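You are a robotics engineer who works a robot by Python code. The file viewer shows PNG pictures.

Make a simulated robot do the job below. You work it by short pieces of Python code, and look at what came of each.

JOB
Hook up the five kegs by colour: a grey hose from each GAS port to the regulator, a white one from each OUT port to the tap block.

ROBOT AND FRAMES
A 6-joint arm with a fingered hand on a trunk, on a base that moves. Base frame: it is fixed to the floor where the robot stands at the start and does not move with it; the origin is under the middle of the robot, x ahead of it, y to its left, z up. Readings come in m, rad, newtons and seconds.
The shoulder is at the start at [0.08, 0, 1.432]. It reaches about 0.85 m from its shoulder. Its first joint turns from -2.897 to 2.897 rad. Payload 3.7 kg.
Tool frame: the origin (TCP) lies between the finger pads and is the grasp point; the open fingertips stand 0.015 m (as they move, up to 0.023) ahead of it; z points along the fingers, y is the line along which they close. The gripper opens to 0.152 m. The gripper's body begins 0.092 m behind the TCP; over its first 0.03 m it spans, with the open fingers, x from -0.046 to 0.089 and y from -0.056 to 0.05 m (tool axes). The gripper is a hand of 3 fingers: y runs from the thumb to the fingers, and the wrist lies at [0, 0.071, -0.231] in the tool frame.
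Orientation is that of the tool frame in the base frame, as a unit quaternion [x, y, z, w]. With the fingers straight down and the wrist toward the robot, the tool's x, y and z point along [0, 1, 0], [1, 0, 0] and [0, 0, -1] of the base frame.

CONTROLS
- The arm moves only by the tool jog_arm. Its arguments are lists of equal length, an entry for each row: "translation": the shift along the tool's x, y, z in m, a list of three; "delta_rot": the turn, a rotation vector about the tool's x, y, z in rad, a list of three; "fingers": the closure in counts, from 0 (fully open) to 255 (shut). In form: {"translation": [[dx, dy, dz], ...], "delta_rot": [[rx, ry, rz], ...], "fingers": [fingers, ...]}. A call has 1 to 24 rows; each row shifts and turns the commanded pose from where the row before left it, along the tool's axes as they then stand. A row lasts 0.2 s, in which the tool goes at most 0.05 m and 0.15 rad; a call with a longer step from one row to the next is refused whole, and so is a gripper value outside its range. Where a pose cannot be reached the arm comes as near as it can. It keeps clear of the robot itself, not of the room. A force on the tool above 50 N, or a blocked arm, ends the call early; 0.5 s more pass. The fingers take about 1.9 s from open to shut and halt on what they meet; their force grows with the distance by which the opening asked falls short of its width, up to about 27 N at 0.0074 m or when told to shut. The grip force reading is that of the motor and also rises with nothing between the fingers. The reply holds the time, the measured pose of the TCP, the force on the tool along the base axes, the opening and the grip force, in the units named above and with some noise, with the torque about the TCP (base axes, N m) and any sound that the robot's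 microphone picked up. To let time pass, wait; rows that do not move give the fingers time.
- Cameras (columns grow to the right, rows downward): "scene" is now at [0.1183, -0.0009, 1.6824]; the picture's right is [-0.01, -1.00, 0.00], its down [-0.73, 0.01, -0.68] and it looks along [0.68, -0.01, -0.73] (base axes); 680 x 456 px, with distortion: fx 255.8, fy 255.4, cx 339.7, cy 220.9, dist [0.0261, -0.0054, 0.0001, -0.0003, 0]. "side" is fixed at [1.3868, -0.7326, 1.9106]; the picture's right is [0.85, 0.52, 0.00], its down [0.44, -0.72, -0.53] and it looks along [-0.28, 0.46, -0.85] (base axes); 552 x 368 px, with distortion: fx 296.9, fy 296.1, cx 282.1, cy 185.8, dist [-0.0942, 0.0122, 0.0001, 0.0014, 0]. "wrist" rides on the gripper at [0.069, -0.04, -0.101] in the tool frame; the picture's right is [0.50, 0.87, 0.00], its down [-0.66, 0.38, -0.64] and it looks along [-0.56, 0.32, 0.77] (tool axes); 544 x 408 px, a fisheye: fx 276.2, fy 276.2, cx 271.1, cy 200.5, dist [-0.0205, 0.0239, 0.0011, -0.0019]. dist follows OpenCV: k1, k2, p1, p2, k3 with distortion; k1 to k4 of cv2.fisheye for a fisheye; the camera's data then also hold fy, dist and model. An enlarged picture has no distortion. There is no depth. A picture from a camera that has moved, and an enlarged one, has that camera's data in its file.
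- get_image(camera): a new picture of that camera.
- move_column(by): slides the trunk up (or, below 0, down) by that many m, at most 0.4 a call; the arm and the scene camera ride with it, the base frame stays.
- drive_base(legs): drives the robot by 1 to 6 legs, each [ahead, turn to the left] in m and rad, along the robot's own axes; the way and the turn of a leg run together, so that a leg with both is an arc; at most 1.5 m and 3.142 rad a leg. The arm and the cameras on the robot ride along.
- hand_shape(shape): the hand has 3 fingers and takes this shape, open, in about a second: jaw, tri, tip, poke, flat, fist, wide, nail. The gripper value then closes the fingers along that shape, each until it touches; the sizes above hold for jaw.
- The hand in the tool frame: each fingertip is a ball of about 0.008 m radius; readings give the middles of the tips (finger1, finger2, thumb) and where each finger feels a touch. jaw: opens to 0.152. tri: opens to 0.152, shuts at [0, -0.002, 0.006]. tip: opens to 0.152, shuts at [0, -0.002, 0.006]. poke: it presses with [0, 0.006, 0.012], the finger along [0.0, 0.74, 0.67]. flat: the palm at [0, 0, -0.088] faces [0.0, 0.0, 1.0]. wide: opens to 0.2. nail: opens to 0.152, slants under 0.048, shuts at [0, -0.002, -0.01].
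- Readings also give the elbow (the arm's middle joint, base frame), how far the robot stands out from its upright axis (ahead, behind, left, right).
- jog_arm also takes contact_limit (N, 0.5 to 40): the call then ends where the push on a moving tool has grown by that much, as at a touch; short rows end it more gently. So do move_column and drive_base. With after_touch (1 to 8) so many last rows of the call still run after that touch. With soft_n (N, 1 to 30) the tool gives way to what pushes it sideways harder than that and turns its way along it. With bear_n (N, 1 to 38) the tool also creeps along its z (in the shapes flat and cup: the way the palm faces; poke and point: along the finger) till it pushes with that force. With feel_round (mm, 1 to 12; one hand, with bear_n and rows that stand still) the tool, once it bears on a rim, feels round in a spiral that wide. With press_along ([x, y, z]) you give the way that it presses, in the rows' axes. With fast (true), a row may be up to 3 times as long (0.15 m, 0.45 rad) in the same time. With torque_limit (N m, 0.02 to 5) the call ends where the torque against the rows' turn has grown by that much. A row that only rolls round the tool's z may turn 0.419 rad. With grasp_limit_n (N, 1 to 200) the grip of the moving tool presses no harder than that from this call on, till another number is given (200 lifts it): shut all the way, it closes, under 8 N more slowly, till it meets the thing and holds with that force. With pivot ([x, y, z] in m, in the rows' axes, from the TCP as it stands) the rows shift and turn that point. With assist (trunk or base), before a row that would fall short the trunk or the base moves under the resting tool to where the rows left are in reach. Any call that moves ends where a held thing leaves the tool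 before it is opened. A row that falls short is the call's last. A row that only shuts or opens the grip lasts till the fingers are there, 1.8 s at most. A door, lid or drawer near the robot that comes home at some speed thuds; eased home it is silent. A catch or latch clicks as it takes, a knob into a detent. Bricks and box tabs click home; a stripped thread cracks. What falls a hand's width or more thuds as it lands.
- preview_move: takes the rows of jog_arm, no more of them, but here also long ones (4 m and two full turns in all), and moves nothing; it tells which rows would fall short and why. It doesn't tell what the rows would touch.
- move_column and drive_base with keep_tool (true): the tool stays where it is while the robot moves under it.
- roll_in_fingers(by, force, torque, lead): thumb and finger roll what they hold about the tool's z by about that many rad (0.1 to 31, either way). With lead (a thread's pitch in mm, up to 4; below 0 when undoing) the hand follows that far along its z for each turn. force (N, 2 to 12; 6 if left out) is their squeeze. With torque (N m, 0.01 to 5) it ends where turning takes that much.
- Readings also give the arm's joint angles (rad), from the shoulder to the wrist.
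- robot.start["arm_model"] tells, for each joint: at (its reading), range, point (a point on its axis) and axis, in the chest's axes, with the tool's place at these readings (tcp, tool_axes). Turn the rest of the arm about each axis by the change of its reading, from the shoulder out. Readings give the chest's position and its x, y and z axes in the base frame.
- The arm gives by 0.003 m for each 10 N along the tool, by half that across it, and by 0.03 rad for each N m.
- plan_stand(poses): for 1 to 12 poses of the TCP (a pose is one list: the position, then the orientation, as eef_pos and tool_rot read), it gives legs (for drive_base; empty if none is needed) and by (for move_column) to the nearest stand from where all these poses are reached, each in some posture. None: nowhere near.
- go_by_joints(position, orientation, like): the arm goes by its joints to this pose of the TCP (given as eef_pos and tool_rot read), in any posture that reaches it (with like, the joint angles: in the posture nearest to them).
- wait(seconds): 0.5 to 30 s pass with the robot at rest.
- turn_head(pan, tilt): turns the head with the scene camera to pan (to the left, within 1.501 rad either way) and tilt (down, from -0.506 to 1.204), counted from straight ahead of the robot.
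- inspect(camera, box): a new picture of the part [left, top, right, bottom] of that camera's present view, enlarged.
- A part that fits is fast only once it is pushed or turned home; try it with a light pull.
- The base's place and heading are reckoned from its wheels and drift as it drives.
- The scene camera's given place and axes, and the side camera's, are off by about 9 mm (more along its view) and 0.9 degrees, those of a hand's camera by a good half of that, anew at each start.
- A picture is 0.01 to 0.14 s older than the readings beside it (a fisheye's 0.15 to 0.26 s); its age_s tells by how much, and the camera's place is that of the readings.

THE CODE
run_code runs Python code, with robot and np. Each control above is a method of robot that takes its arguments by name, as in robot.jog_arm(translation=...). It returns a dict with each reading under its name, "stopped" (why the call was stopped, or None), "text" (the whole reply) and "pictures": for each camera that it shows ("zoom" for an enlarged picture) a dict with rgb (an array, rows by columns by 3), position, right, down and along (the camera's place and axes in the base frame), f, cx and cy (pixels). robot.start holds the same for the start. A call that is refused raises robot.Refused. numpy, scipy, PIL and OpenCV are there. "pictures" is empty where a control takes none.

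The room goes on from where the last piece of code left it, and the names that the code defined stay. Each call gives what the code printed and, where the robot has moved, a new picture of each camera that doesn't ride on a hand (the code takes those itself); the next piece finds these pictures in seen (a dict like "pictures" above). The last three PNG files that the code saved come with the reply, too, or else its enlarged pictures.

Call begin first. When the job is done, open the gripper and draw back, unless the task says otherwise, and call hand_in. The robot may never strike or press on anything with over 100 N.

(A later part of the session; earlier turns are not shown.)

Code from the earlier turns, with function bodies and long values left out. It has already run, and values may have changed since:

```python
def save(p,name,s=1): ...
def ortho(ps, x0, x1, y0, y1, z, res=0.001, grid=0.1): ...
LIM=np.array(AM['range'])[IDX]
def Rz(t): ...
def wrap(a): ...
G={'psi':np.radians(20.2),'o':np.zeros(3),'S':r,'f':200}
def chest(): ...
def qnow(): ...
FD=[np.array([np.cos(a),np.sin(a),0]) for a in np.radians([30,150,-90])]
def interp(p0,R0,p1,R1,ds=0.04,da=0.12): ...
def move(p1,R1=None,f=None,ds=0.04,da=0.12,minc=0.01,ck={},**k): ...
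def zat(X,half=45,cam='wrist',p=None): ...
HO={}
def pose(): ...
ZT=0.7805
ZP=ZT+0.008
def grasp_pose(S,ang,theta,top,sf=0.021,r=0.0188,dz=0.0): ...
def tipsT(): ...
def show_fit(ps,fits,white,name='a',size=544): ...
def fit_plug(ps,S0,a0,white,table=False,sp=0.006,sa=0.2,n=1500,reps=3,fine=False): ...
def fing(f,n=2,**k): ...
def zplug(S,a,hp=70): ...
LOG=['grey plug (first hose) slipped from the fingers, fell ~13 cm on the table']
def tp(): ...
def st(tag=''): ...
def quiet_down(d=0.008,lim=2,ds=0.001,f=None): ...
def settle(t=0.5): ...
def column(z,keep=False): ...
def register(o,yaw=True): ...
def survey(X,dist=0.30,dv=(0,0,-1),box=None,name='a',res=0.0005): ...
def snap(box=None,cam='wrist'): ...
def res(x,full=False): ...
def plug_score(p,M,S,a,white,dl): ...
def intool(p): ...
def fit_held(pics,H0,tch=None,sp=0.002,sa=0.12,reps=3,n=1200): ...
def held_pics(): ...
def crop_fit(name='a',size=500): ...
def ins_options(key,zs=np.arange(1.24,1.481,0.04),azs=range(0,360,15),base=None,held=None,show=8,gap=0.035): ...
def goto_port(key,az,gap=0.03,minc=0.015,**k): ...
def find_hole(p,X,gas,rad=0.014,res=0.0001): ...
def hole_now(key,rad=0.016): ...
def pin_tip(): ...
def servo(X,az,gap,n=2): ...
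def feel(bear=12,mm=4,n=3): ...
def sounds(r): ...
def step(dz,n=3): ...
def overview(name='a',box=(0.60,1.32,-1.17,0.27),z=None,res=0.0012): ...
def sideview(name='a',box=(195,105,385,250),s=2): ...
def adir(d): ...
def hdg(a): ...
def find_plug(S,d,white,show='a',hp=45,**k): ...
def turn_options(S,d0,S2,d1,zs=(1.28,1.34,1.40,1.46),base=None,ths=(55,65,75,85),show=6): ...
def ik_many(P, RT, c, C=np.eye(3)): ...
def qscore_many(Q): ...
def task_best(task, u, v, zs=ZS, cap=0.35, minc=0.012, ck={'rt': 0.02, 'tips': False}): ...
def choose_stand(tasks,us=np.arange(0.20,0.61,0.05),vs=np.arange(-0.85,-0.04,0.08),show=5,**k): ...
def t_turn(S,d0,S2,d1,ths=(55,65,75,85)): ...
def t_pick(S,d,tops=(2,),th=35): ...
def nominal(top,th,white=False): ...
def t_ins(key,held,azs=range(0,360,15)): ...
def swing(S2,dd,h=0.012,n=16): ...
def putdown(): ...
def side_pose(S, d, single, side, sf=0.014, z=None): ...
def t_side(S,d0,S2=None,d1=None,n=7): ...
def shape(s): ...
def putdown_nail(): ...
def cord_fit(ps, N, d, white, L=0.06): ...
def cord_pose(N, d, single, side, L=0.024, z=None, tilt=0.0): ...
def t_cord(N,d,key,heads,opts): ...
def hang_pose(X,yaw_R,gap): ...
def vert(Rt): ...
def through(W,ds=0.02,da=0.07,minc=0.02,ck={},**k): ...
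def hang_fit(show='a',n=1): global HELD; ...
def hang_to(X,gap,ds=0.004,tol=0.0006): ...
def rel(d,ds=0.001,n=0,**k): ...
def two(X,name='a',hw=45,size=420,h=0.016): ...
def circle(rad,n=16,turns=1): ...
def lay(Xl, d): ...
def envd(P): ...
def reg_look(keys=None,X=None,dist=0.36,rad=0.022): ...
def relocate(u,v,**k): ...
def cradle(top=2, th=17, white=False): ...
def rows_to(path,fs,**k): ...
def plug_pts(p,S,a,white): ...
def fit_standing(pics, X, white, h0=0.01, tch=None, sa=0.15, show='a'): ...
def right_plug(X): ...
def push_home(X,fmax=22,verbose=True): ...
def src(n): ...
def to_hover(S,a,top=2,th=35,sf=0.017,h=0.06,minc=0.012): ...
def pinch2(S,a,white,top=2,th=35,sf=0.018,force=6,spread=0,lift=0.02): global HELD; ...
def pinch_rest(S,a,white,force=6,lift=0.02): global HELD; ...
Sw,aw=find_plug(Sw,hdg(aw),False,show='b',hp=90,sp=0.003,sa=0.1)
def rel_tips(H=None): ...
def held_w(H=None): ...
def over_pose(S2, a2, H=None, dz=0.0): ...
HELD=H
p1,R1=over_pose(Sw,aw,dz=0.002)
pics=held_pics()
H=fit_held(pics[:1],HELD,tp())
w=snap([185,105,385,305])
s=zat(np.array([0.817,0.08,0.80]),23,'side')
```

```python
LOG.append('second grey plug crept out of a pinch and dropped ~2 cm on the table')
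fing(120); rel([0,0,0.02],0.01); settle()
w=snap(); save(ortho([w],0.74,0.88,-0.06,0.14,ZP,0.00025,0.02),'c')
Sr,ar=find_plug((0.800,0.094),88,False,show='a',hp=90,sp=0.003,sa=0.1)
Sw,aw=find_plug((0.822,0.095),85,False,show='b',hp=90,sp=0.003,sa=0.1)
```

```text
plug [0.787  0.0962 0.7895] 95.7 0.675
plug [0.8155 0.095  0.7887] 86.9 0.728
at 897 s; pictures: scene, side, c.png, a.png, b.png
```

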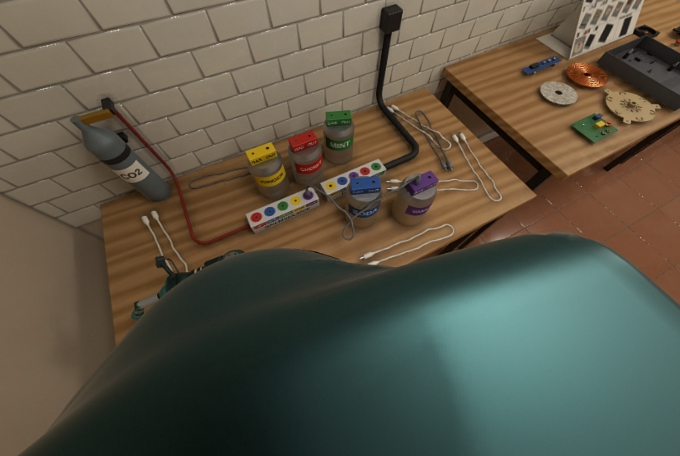

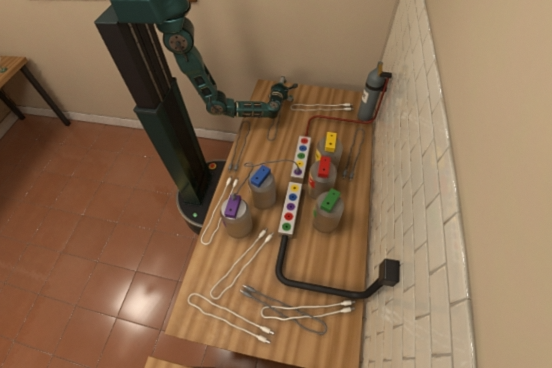

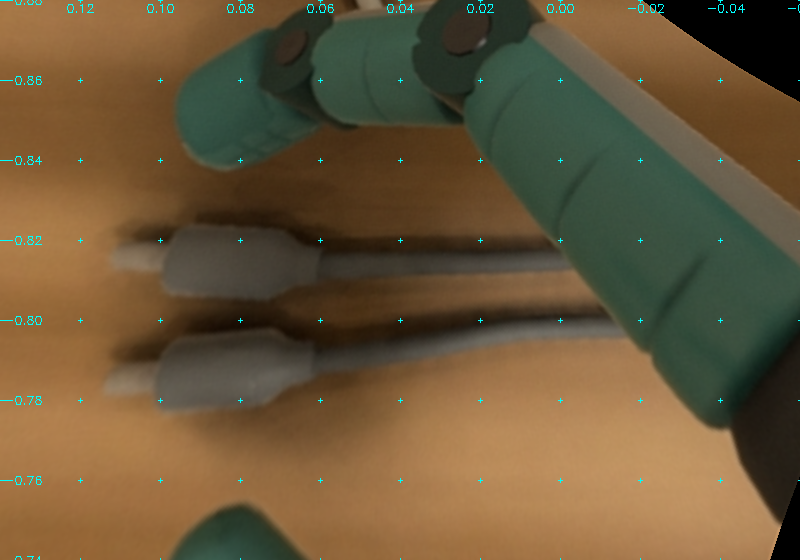

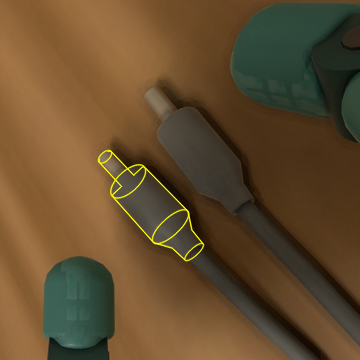

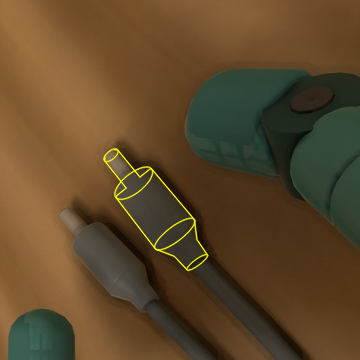

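```python
def lows(top=2): return [i for i in range(3) if i!=top]
def spread(S,a,S2,a2,top=2,th=35,sf=0.016,f1=145):
    # a lower finger goes into the gap between plug (S,a) and its twin and pushes the twin away
    G['top']=top; l=np.array([-a[1],a[0],0]); gap=((S2-a2*sf)-(S-a*sf))@l; side=np.sign(gap)
    p,Rt=grasp_pose(S,np.arctan2(a[1],a[0]),np.radians(th),top,sf=sf,r=0.018)
    off=min(abs(gap)/2,0.019)-0.0156; p=p+l*side*off
    fing(221); move(p+[0,0,0.024],Rt,minc=-1,ds=0.008); settle()
    quiet_down(0.015,1.5,0.002); st('in gap')
    z=tipsT()[lows(top),2].min(); up=max(0.0,0.7995-z)+0.0005
    p0,R0=pose(); rows_to(interp(p0,R0,p0+[0,0,up],R0,max(up/3,1e-4))+[(p0+[0,0,up],R0)]*0,[190,165,f1,f1,f1][:len(interp(p0,R0,p0+[0,0,up],R0,max(up/3,1e-4)))]); fing(f1); st('spread')
    rel([0,0,0.02],0.01); settle()
def both(Sr,ar,Sw,aw,white,sp=0.005,sa=0.15,name='a'):
    w1=zplug(Sr,ar,90); Sr,ar,s1=fit_plug([w1],[Sr[0],Sr[1],ZP],ar,white,table=True,sp=0.003,sa=0.08)
    w2=zplug(Sw,aw,90); Sw,aw,s2=fit_plug([w2],[Sw[0],Sw[1],ZP],aw,white,table=True,sp=sp,sa=sa)
    print('target',Sr.round(4),round(hdg(ar),1),s1,'twin',Sw.round(4),round(hdg(aw),1),s2); show_fit([w1,w2],[(Sr,ar),(Sw,aw)],white,name,size=360)
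    return Sr,ar,Sw,aw
spread(Sr,ar,Sw,aw)
Sr,ar,Sw,aw=both(Sr,ar,Sw+[0.018,0,0],aw,False,sp=0.007)
```

```text
in gap z 0.8135 tipz [0.8026 0.8028 0.826 ] r [0.018  0.0183 0.0196] tz [0.0064 0.0062 0.0062] [True, False, False] chord None 0.0204 0.0 [0.7, -0.7, -0.4]
spread z 0.8227 tipz [0.8034 0.8003 0.8521] r [0.0412 0.0423 0.0407] tz [0.006  0.0063 0.0073] [True, False, False] chord None 0.0648 0.0 [-8.0, -1.2, 19.7]
target [0.787  0.0963 0.7891] 95.2 0.687 twin [0.865  0.0893 0.7879] 77.3 0.76
at 907 s; pictures: scene, side, a.png
```

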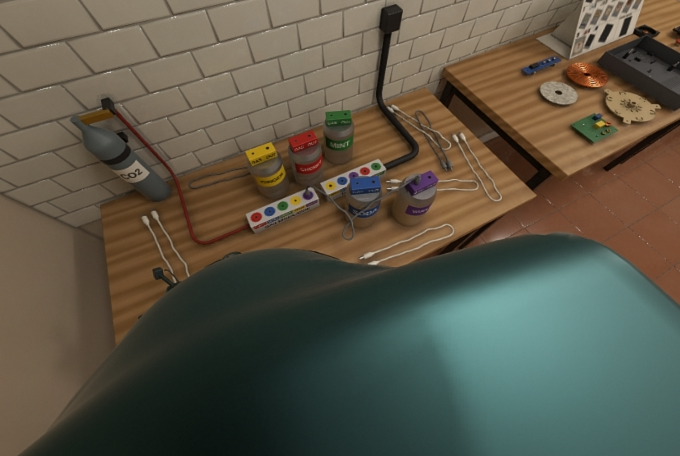

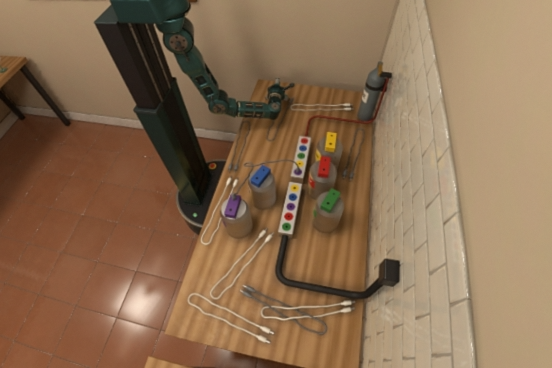

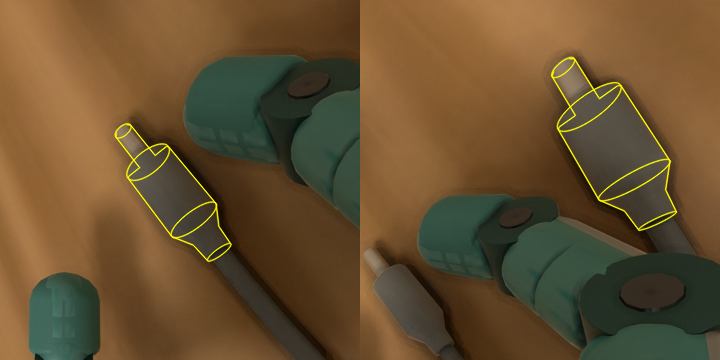

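```python
LOG.append('a spreading finger pressed a grey plug on the table with ~20 N')
def seat_on_table(S,a,top=2,th=35,sf=0.018):
    G['top']=top; p,Rt=grasp_pose(S,np.arctan2(a[1],a[0]),np.radians(th),top,sf=sf)
    fing(208); move(p+[0,0,0.02],Rt,minc=-1,ds=0.008); settle()
    # centre the two low tips on the plug
    for i in range(2):
        T=np.mean([tipsT()[lows(top)].mean(0)],0); e=(S-a*sf)-T; e[2]=0
        if np.abs(e).max()<0.0008: break
        move(pose()[0]+e,Rt,minc=-1); settle()
    quiet_down(tipsT()[lows(top),2].min()-ZT-0.006,2,0.002); st('208')
    if tipsT()[lows(top),2].min()>ZT+0.0115: print('BLOCKED'); return False
    fing(219)
    for i in range(7):
        r=step(-0.001,2); F=r.get('mean force',r['wrist_force'])
        if F[2]>2.5: break
    st('219'); return True
def stack_regrip(S,a,S2,a2,white,sf=0.018,top=2,deep=0.0055,force=5):
    global HELD
    p0,R0=pose(); T0=tipsT()[lows(top)].mean(0)
    # close while going down a little, lift, carry over the twin, come down
    d=wrap(np.arctan2(a2[1],a2[0])-np.arctan2(a[1],a[0])); R1=Rz(d)@R0
    rows_to([(p0-[0,0,0.001],R0)]*4,[255]*4,grasp_limit_n=force); st('pinched')
    p0,R0=pose(); R1=Rz(d)@R0; T=tipsT()[lows(top)].mean(0); Tt=R0.T@(T-p0); sfa=(S-T)@a
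    zt=ZP+0.0156+0.003; p1=np.array([*(S2-a2*sfa)[:2],zt])-R1@Tt; up=np.array([0,0,zt+0.004-T[2]])
    path=interp(p0,R0,p0+up,R0,0.008)+interp(p0+up,R0,p1+[0,0,0.004],R1,0.016,0.08)+[(p1+[0,0,0.004],R1),(p1+[0,0,0.002],R1),(p1,R1),(p1,R1)]
    r=rows_to(path,[255]*len(path)); st('over twin')
    if r['stopped'] and pose()[0][2]>0 and np.linalg.norm(pose()[0]-p1)>0.003:
        if touches_n()<2: print('LOST'); return False
        p,Rt=pose(); path=interp(p,Rt,p1+[0,0,0.003],R1,0.016,0.08)+[(p1+[0,0,0.003],R1),(p1,R1),(p1,R1)]; rows_to(path,[255]*len(path)); st('over twin')
    G['pic_over']=snap([185,105,385,305])
    fing(215,2); st('215')
    dz=tipsT()[lows(top),2].mean()-(ZP+0.0156-deep); quiet_down(dz,3,0.002); st('low')
    G['pic_low']=snap([185,105,385,305])
    fing(255,4,grasp_limit_n=10); st('10 N')
    pp,RR=pose(); HELD={'S':RR.T@(np.array([S2[0],S2[1],ZP+0.0166])-pp),'a':RR.T@a2,'white':white}
    rel([0,0,0.012],0.003); st('up')
    save(np.hstack([G['pic_over']['rgb'],G['pic_low']['rgb'],snap([185,105,385,305])['rgb']]),'a'); return True
def touches_n(): return sum(t is not None for t in tp())
if seat_on_table(Sr,ar):
    Sr,ar,Sw,aw=both(Sr,ar,Sw,aw,False,sp=0.003,sa=0.08,name='b')
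    stack_regrip(Sr,ar,Sw,aw,False)
```

```text
208 z 0.8021 tipz [0.7894 0.7898 0.8159] r [0.0214 0.0214 0.0214] tz [0.0063 0.0064 0.0064] [True, False, False] chord None 0.0279 0.1 [0.2, 0.7, 1.1]
219 z 0.8001 tipz [0.7888 0.7893 0.8125] r [0.0185 0.018  0.0191] tz [0.0063 0.0061 0.0057] [True, True, False] chord 36.3 0.0212 0.0 [0.0, -0.4, 3.0]
target [0.7874 0.0962 0.7891] 95.1 0.65 twin [0.8648 0.0892 0.7878] 77.1 0.738
pinched z 0.7988 tipz [0.7877 0.7893 0.8015] r [0.0159 0.0157 0.0077] tz [0.0072 0.006  0.0064] [True, True, True] chord 16.0 0.0089 5.2 [-1.0, 1.0, 4.5]
over twin z 0.8169 tipz [0.8058 0.8061 0.8186] r [0.0159 0.0155 0.0056] tz [0.0072 0.0061 0.0051] [True, True, True] chord 15.4 0.0084 4.9 [-0.2, 0.5, -0.1]
215 z 0.8173 tipz [0.8057 0.8061 0.8302] r [0.0215 0.0204 0.02  ] tz [0.006  0.0061 0.0062] [False, False, False] chord None 0.0251 0.1 [0.4, 0.9, 1.2]
low z 0.8103 tipz [0.7987 0.799  0.8232] r [0.02   0.0204 0.02  ] tz [0.0063 0.0061 0.0062] [False, False, False] chord None 0.0241 0.1 [0.1, -0.3, -0.3]
10 N z 0.8103 tipz [0.8014 0.7999 0.8179] r [0.0125 0.0157 0.0127] tz [0.0062 0.0068 0.0051] [True, True, True] chord 13.9 0.0142 10.3 [0.4, 0.2, 0.2]
up z 0.8217 tipz [0.8127 0.8121 0.8277] r [0.0125 0.0161 0.0112] tz [0.0062 0.0054 0.0055] [True, True, True] chord 15.8 0.0135 9.6 [-0.1, 0.7, -0.6]
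at 926 s; pictures: scene, side, b.png, a.png
```

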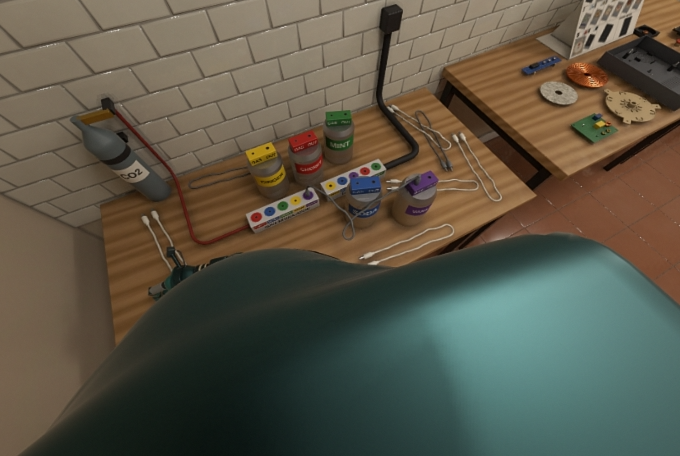

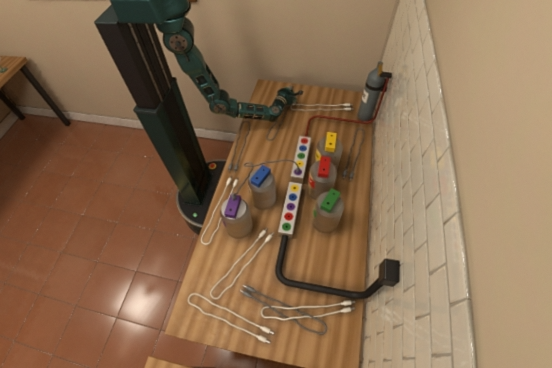

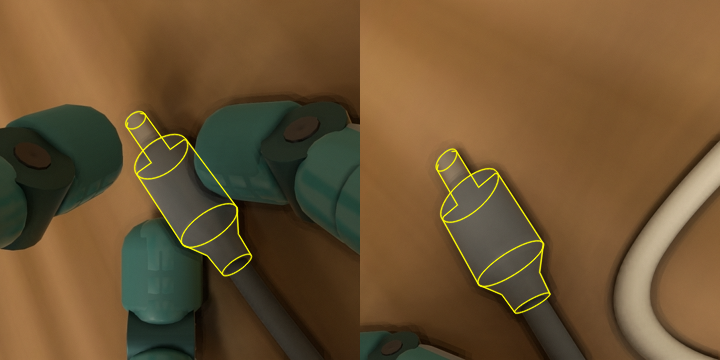

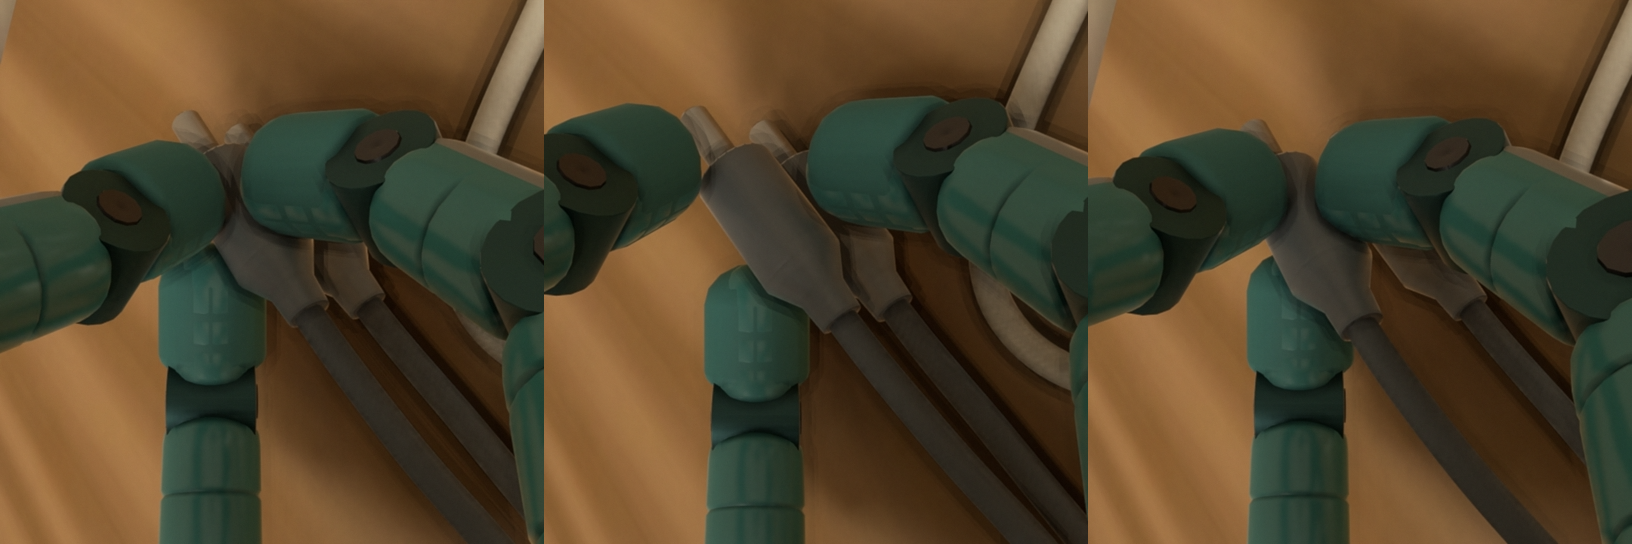

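```python
rel([0,0,0.012],0.004); fing(255,5,grasp_limit_n=200); st('27N'); settle(1.0); st('27N')
pics=held_pics(); H=fit_held(pics[:1],cradle(2,22),tp(),sp=0.003,sa=0.18); crop_fit('a'); rel_tips(H); HELD=H; print(held_w())
```

```text
27N z 0.834 tipz [0.8271 0.8241 0.8398] r [0.0112 0.0159 0.0097] tz [0.0043 0.0047 0.0037] [True, True, True] chord 15.4 0.0132 26.9 [0.0, -0.5, -0.5]
27N z 0.834 tipz [0.8271 0.8241 0.8398] r [0.0112 0.0159 0.0097] tz [0.0043 0.0047 0.0037] [True, True, True] chord 15.1 0.0133 26.7 [-0.3, -0.9, -0.2]
held [-1.9 -2.9 19.1] [ 0.002 -0.427  0.904] th 25.3 score 0.531 off []
tips (behind shoulder, left, up) mm [[17.0, -11.7, -1.3], [18.0, 11.4, -4.3], [11.0, -2.0, 12.7]]
(array([0.86307755, 0.08943087, 0.82542094]), array([ 0.22268266,  0.96062139, -0.1661896 ]))
at 929 s; pictures: scene, side, a.png
```

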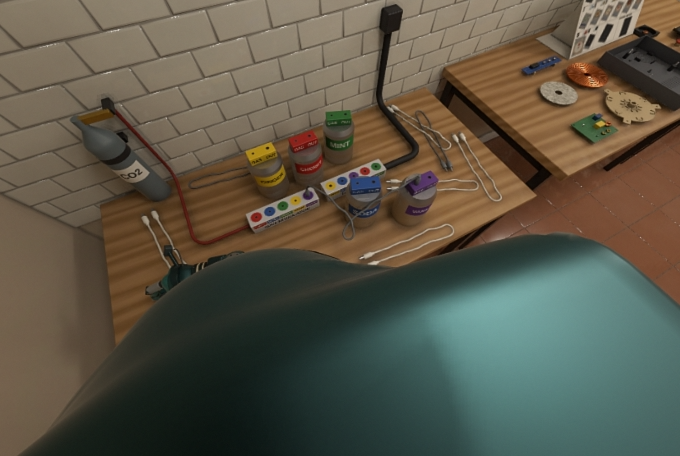

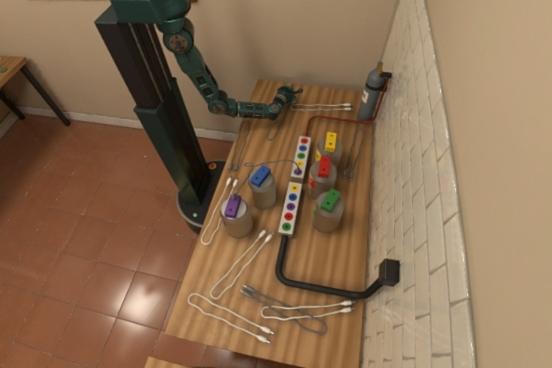

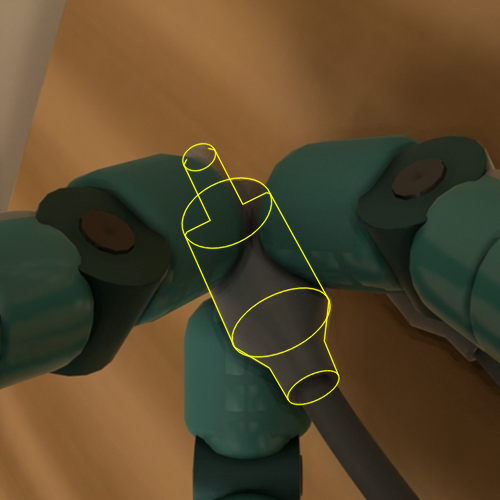

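```python
rel([0,0,0.04],0.01); st('up')
G['target']='regY'
o=ins_options('regY',show=10); print(qnow().round(2)); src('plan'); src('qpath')
```

```text
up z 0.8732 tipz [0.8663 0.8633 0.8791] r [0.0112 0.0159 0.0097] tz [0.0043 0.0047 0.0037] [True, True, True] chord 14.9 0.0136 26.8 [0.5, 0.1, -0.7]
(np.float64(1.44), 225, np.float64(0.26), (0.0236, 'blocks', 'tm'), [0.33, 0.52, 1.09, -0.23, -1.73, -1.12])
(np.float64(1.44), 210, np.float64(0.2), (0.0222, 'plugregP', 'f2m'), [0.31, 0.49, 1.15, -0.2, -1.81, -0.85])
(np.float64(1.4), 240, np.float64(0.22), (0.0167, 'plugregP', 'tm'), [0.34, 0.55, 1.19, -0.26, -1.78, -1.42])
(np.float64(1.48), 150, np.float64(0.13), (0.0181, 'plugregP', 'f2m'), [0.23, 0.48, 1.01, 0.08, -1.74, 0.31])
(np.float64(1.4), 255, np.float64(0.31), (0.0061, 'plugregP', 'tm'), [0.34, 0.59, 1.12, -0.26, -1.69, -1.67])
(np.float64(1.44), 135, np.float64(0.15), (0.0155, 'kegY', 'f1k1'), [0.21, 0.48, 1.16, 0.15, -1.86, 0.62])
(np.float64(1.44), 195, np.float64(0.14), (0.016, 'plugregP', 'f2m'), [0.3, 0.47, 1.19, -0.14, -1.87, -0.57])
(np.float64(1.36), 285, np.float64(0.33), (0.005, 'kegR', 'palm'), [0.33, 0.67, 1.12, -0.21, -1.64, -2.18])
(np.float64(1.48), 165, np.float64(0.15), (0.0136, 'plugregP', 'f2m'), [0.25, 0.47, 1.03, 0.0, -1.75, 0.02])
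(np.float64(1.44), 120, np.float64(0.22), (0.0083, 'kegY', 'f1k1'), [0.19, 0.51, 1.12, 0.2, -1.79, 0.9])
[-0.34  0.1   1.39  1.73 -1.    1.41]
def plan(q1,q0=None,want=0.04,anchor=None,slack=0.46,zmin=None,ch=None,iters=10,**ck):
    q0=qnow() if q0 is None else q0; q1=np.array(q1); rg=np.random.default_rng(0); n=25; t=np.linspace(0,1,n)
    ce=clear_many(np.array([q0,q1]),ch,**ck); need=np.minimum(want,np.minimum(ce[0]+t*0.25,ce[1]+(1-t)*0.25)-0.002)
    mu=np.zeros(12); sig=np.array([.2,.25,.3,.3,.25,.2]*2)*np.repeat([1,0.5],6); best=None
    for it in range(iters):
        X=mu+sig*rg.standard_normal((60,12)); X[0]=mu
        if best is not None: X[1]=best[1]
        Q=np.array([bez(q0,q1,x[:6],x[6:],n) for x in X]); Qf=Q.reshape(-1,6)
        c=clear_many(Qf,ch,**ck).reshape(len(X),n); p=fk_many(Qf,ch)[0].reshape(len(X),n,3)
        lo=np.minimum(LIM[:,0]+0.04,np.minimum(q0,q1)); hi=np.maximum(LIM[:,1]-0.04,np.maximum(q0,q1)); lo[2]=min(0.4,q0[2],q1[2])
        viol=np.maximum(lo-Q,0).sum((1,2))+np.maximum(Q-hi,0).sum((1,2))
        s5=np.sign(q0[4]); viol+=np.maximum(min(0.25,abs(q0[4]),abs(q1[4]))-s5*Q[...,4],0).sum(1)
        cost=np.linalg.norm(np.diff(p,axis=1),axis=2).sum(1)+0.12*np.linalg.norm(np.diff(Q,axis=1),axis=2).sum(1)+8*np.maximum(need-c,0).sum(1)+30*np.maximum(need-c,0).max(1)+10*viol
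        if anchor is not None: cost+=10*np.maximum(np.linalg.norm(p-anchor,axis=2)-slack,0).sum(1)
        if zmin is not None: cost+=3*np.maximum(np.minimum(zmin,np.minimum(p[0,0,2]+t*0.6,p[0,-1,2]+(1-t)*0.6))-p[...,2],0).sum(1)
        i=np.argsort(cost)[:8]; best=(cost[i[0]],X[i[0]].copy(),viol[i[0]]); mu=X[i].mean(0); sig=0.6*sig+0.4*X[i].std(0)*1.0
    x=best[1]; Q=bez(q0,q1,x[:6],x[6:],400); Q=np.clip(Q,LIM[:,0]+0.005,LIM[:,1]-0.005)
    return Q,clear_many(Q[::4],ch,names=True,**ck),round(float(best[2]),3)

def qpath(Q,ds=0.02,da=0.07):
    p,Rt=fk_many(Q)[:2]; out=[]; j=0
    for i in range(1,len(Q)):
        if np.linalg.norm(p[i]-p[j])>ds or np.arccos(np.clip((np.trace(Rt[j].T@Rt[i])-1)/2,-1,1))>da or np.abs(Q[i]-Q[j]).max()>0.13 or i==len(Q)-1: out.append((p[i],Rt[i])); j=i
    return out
at 931 s; pictures: scene, side
```

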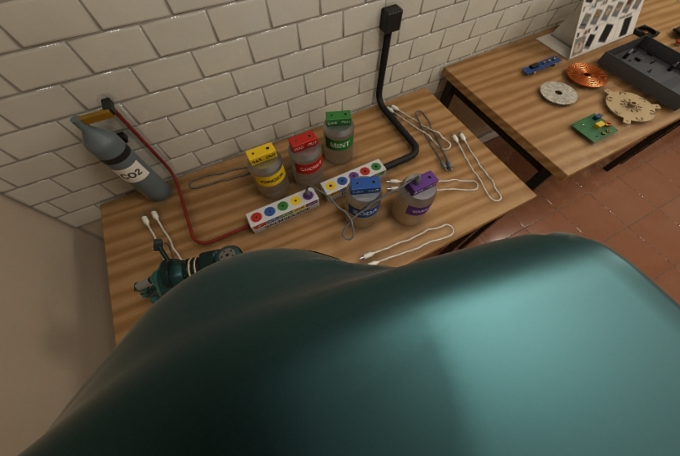

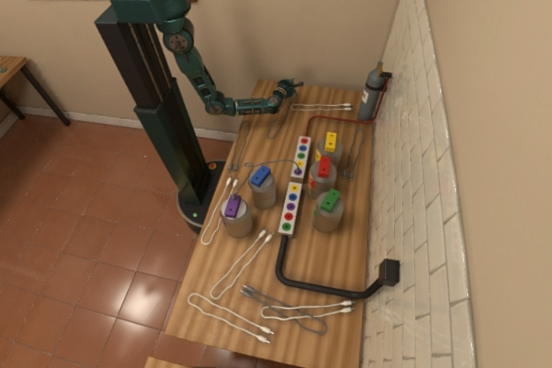

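```python
column(1.47,keep=True); AZ=150; X=HO['regY']
goto_port('regY',AZ,gap=0.04,zmin=0.95)
pics=held_pics(); H=fit_held(pics,HELD,tp(),sp=0.002,sa=0.1); crop_fit('a'); rel_tips(H); HELD=H; print(held_w(),X)
h=hole_now('regY'); save(snap(),'b',1.3)
```

```text
port z 0.9034 tipz [0.9009 0.9026 0.8959] r [0.0104 0.0163 0.0091] tz [0.0053 0.0048 0.004 ] [True, True, True] chord 15.0 0.0136 26.6 [0.1, 1.2, -0.6]
held [-2.3 -0.8 18.4] [ 0.014 -0.248  0.969] th 14.4 score 0.444 off [-1.7 -0.1]
tips (behind shoulder, left, up) mm [[14.1, -11.3, -2.9], [15.6, 11.6, -5.2], [11.9, -2.2, 11.6]]
(array([ 0.97584005, -0.37795555,  0.88637926]), array([ 0.16783112, -0.0827981 , -0.98233252])) [ 0.97359122 -0.37902018  0.83028179]
hole regY [1.  2.5] r 3.79
at 952 s; pictures: scene, side, a.png, b.png
```

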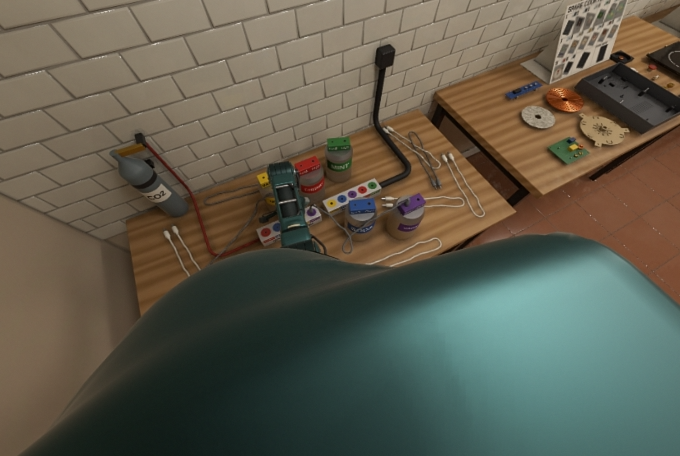

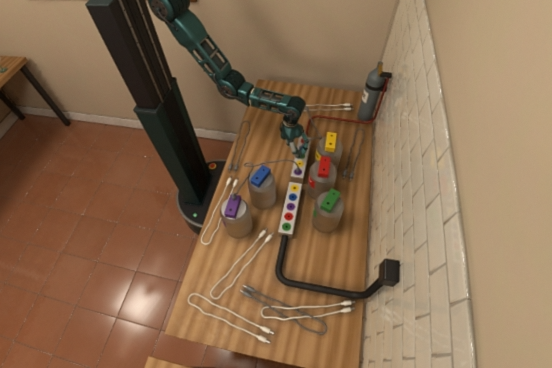

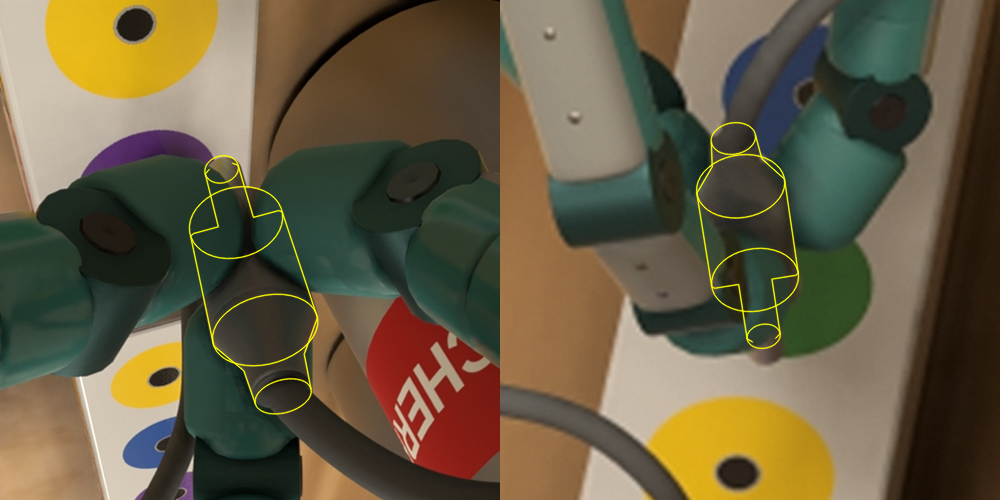

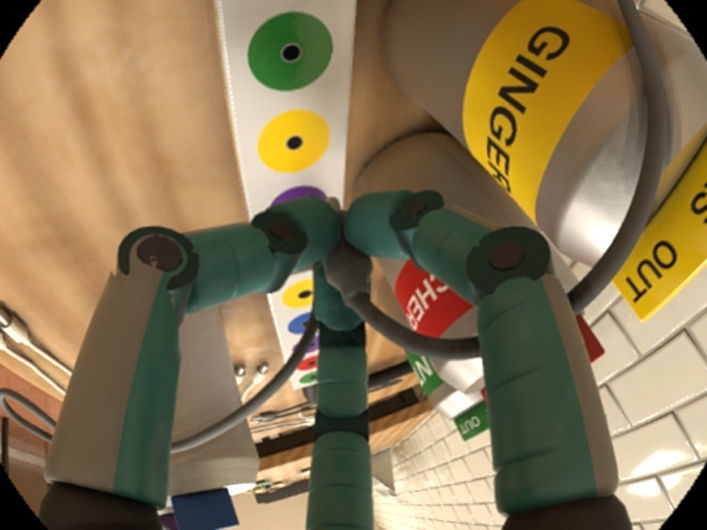

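```python
register({'regY':h},yaw=False)
print(servo(X,AZ,0.02))
h=hole_now('regY')
if h is not None and np.linalg.norm(h-X)<0.004: register({'regY':h},yaw=False)
pics=held_pics(); H=fit_held(pics,HELD,tp(),sp=0.0025,sa=0.08); crop_fit('a'); rel_tips(H); HELD=H; print(held_w(),X, (pin_tip()-X)*1000)
print(qnow().round(2))
```

```text
registered 1 shift [1.  2.5] yaw 0.0 res 0.0
(array([0.0013, 0.0002, 0.0007]), 0.0062)
hole regY [-0.2 -1.3] r 3.69
registered 1 shift [-0.2 -1.3] yaw 0.0 res 0.0
held [-2.3 -0.7 18.4] [ 0.012 -0.243  0.97 ] th 14.1 score 0.442 off [-0.2 -1.2]
tips (behind shoulder, left, up) mm [[14.1, -11.2, -2.9], [15.5, 11.7, -5.2], [11.9, -2.2, 11.6]]
(array([ 0.97271038, -0.37779774,  0.86475046]), array([ 0.00474299, -0.00233776, -0.99998602])) [ 0.97359122 -0.37902018  0.83028179] [-0.80922348  1.18714634 19.36887932]
[ 0.24  0.7   0.62  0.09 -1.76  0.24]
at 955 s; pictures: scene, side, a.png
```

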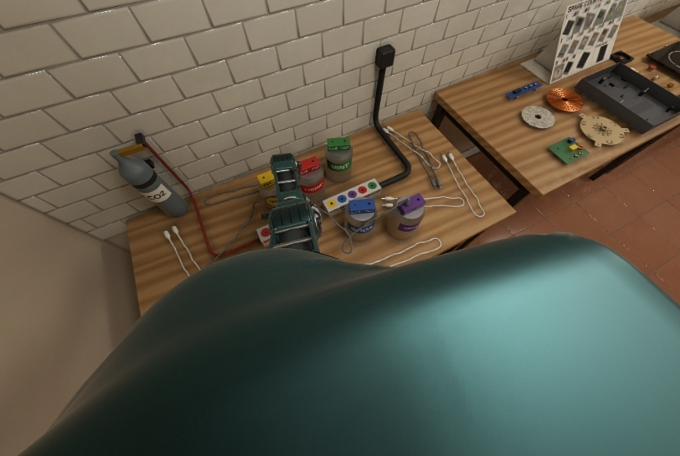

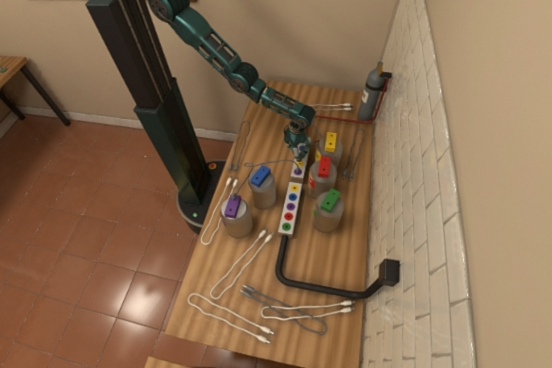

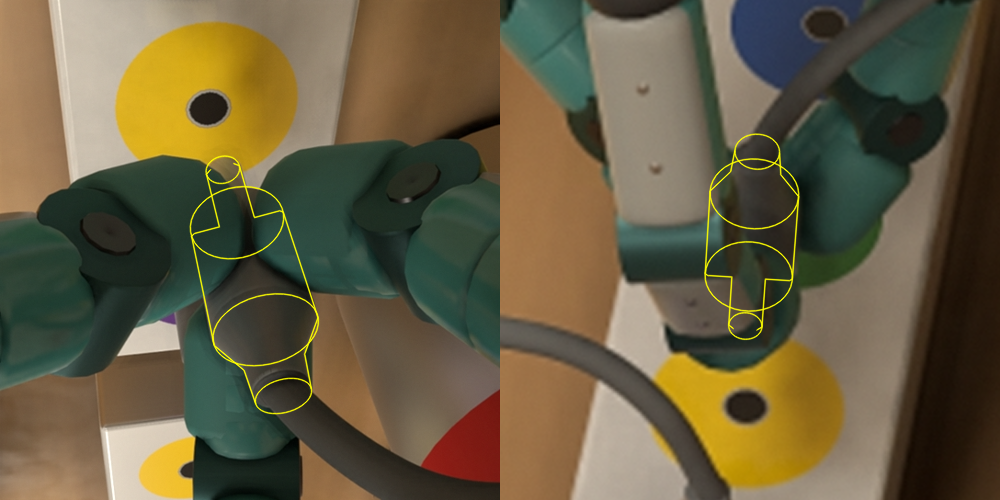

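```python
def pt(X): return ((pin_tip()-X)*1000).round(1)
print(servo(X,AZ,0.007),pt(X))
im0=two(X,None)
r=quiet_down(0.016,3,0.001); st('touch'); print(pt(X), r['stopped'])
im1=two(X,None); save(np.vstack([im0,im1]),'a')
```

```text
(array([-0.0005, -0.0005, -0.0006]), 0.0039) [0.5 0.5 7.6]
touch z 0.8637 tipz [0.8598 0.8613 0.8576] r [0.0104 0.0163 0.0091] tz [0.0053 0.0048 0.004 ] [True, True, True] chord 15.7 0.0139 27.4 [-0.4, -0.6, 0.5]
[-2.   0.2  0.4] stopped in row 14: the force on the tool changed by as much as was asked; the commanded pose now lies on the row's line, as far along as the tool got
at 959 s; pictures: scene, side, a.png
```

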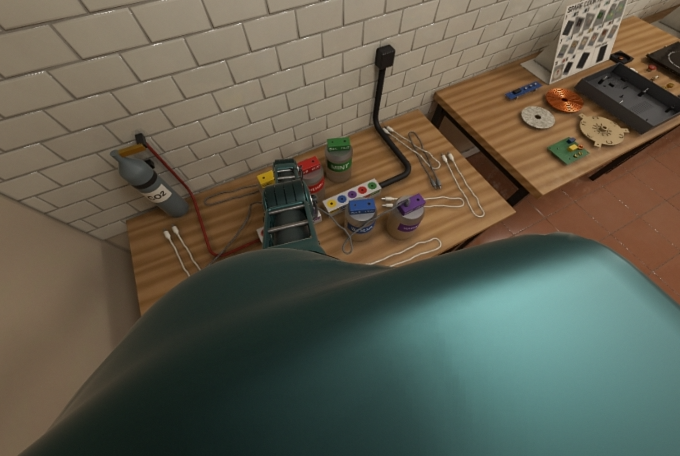

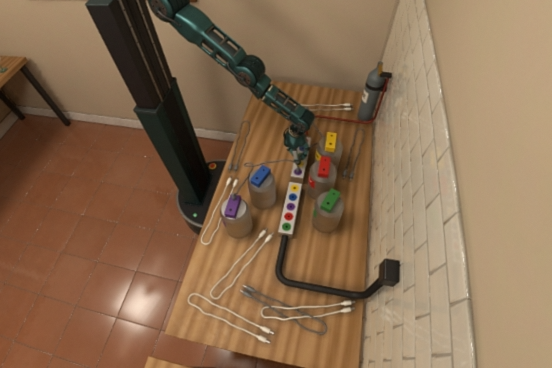

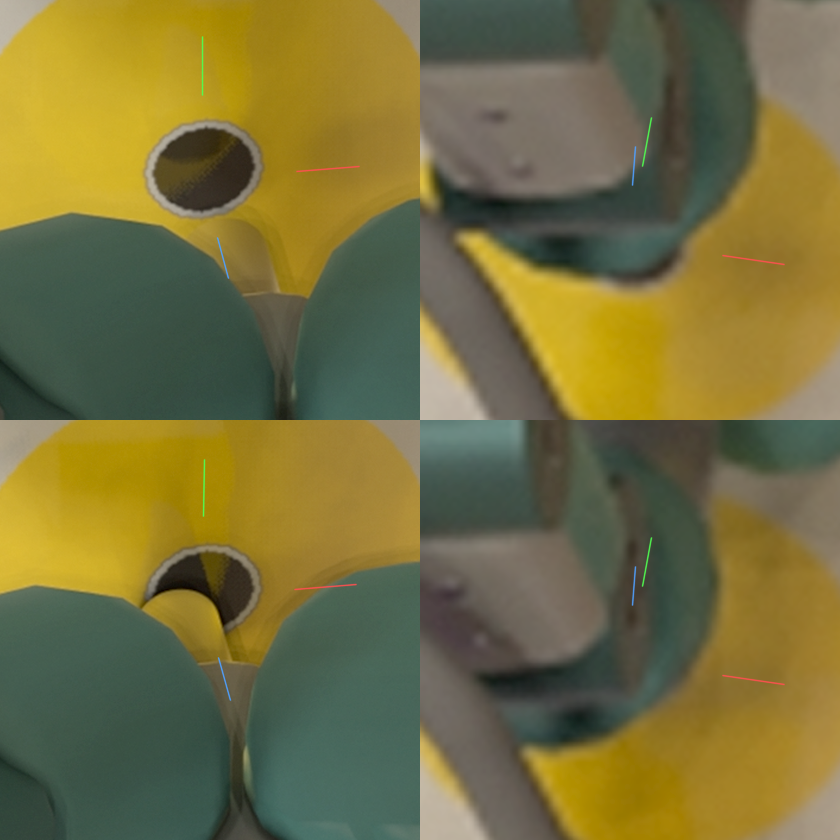

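```python
rel([0,0,0.002]); rel([0.002,0.0015,0],n=2); print(pt(X))
r=quiet_down(0.006,3,0.001); print(pt(X), r['stopped'])
im0=two(X,None)
r=feel(12,4); st('felt'); print(pt(X))
im1=two(X,None); save(np.vstack([im0,im1]),'a')
```

```text
[-0.4  1.1  2.6]
[-1.3  1.5  0.9] None
['time: 974.4', 'wrist_force: [0.4, -0.5, 0.9]', 'mean force: [0.38, 0.05, 0.31]', 'grip_force: 27.2', 'touch: [[0.0041, 0.004, 0.0037], [-0.0105, 0.006, 0.0047], [-0.0014, -0.0035, 0.0036]]', 'out of reach, approached as far as the arm can: row 1, 2, 3 (row 1: the arm is stretched; short by 0.0 m and 0.0 rad)']
felt z 0.8629 tipz [0.8604 0.86   0.8573] r [0.0096 0.0173 0.0083] tz [0.0038 0.0056 0.0037] [True, True, True] chord 14.8 0.0132 27.2 [0.4, -0.5, 0.9]
[-1.8  1.5 -0.5]
at 974 s; pictures: scene, side, a.png
```

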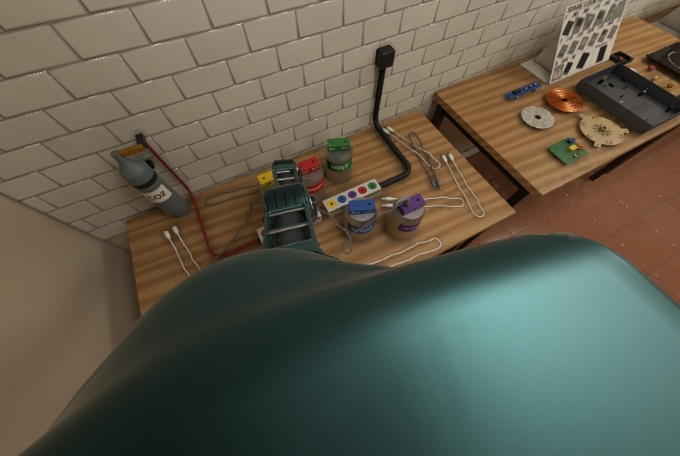

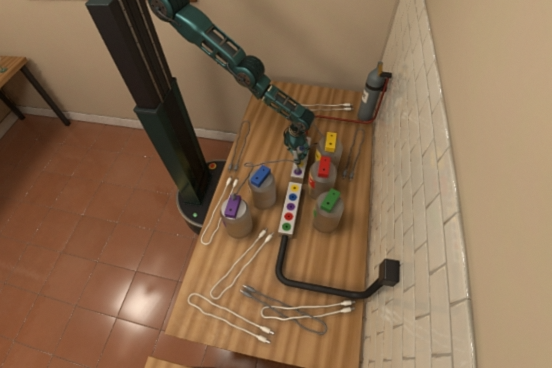

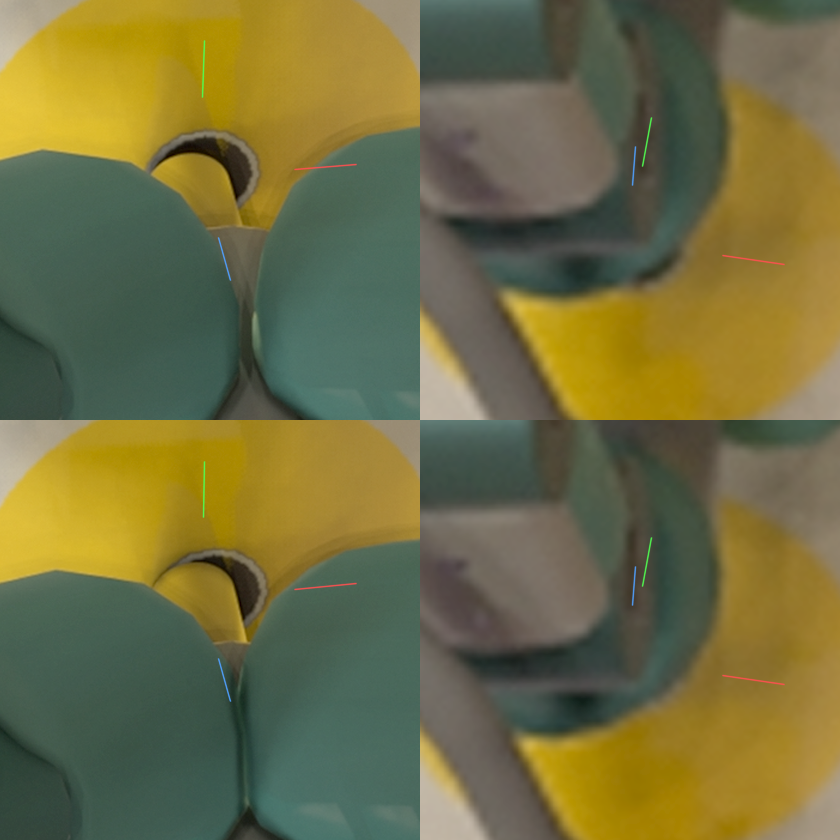

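```python
print(qnow().round(3),chest()[0],LIM); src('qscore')
rel([0,0,0.008],0.002)
o=ins_options('regY',zs=np.arange(1.36,1.481,0.01),azs=range(135,230,10),show=10,gap=0.01)
```

```text
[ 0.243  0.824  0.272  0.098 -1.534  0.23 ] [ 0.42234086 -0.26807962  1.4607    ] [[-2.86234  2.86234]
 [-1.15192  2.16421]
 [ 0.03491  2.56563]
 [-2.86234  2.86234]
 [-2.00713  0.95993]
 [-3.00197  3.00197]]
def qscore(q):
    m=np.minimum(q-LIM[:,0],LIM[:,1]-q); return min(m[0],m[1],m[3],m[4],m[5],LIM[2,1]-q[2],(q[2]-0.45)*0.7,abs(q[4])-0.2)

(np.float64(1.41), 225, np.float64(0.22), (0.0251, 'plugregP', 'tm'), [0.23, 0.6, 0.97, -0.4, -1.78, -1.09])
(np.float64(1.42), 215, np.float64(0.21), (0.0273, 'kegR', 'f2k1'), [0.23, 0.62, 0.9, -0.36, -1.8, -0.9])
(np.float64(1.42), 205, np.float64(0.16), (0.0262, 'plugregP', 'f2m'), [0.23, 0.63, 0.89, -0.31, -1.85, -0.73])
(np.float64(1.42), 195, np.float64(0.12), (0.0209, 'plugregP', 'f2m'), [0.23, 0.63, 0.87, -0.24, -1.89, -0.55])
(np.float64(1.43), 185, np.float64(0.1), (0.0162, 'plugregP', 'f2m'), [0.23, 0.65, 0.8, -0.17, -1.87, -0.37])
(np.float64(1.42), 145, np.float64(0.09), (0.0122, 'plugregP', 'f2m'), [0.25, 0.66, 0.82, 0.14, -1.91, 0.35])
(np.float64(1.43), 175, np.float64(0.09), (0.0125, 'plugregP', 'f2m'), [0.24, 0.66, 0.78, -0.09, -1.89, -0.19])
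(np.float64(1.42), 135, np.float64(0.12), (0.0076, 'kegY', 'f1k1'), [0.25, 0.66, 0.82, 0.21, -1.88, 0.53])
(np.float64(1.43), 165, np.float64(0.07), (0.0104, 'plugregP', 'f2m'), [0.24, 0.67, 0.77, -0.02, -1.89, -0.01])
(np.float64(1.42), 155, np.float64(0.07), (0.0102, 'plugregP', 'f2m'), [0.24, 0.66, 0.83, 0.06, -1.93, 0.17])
at 976 s; pictures: scene, side
```

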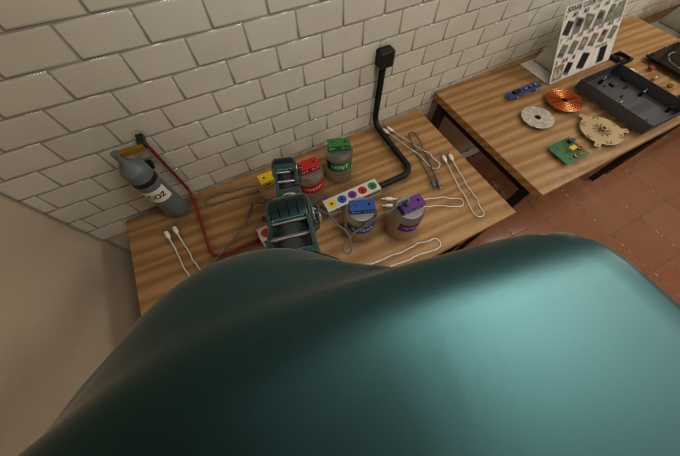

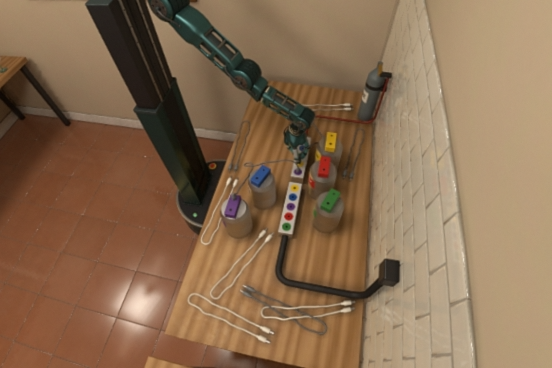

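```python
rel([0,0,0.006],0.002); column(1.425,keep=True); print(qnow().round(2),chest()[0])
print(servo(X,AZ,0.014)); h=hole_now('regY')
if h is not None and np.linalg.norm(h-X)<0.004: register({'regY':h},yaw=False)
pics=held_pics(); H=fit_held(pics[:1],HELD,tp(),sp=0.0015,sa=0.05); rel_tips(H); HELD=H
print(servo(X,AZ,0.005),pt(X)); im0=two(X,None)
r=quiet_down(0.016,3,0.001); st('touch'); print(pt(X), r['stopped'],qnow().round(2))
im1=two(X,None); save(np.hstack([im0[:,:420],im1[:,:420]]),'a')
```

```text
[ 0.24  0.65  0.81  0.1  -1.91  0.27] [ 0.42230825 -0.26637113  1.4279    ]
(array([-0.0013, -0.0007, -0.0001]), 0.0083)
hole regY [0.5 0.3] r 3.69
registered 1 shift [0.5 0.3] yaw 0.0 res 0.0
held [-3.1  0.3 19.3] [ 0.049 -0.234  0.971] th 13.8 score 0.488 off []
tips (behind shoulder, left, up) mm [[15.6, -12.0, -1.2], [15.9, 10.8, -5.4], [12.9, -3.9, 11.9]]
(array([ 0.0005,  0.0006, -0.0003]), 0.0054) [-0.6 -0.7  5.3]
touch z 0.8618 tipz [0.8588 0.8592 0.8562] r [0.0096 0.0173 0.0083] tz [0.0038 0.0056 0.0037] [True, True, True] chord 14.9 0.0133 27.0 [-1.0, 1.6, -1.1]
[-0.4 -0.1 -2.1] stopped in row 9: the force on the tool changed by as much as was asked; the commanded pose now lies on the row's line, as far along as the tool got [ 0.22  0.71  0.65  0.01 -1.83  0.13]
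at 983 s; pictures: scene, side, a.png
```

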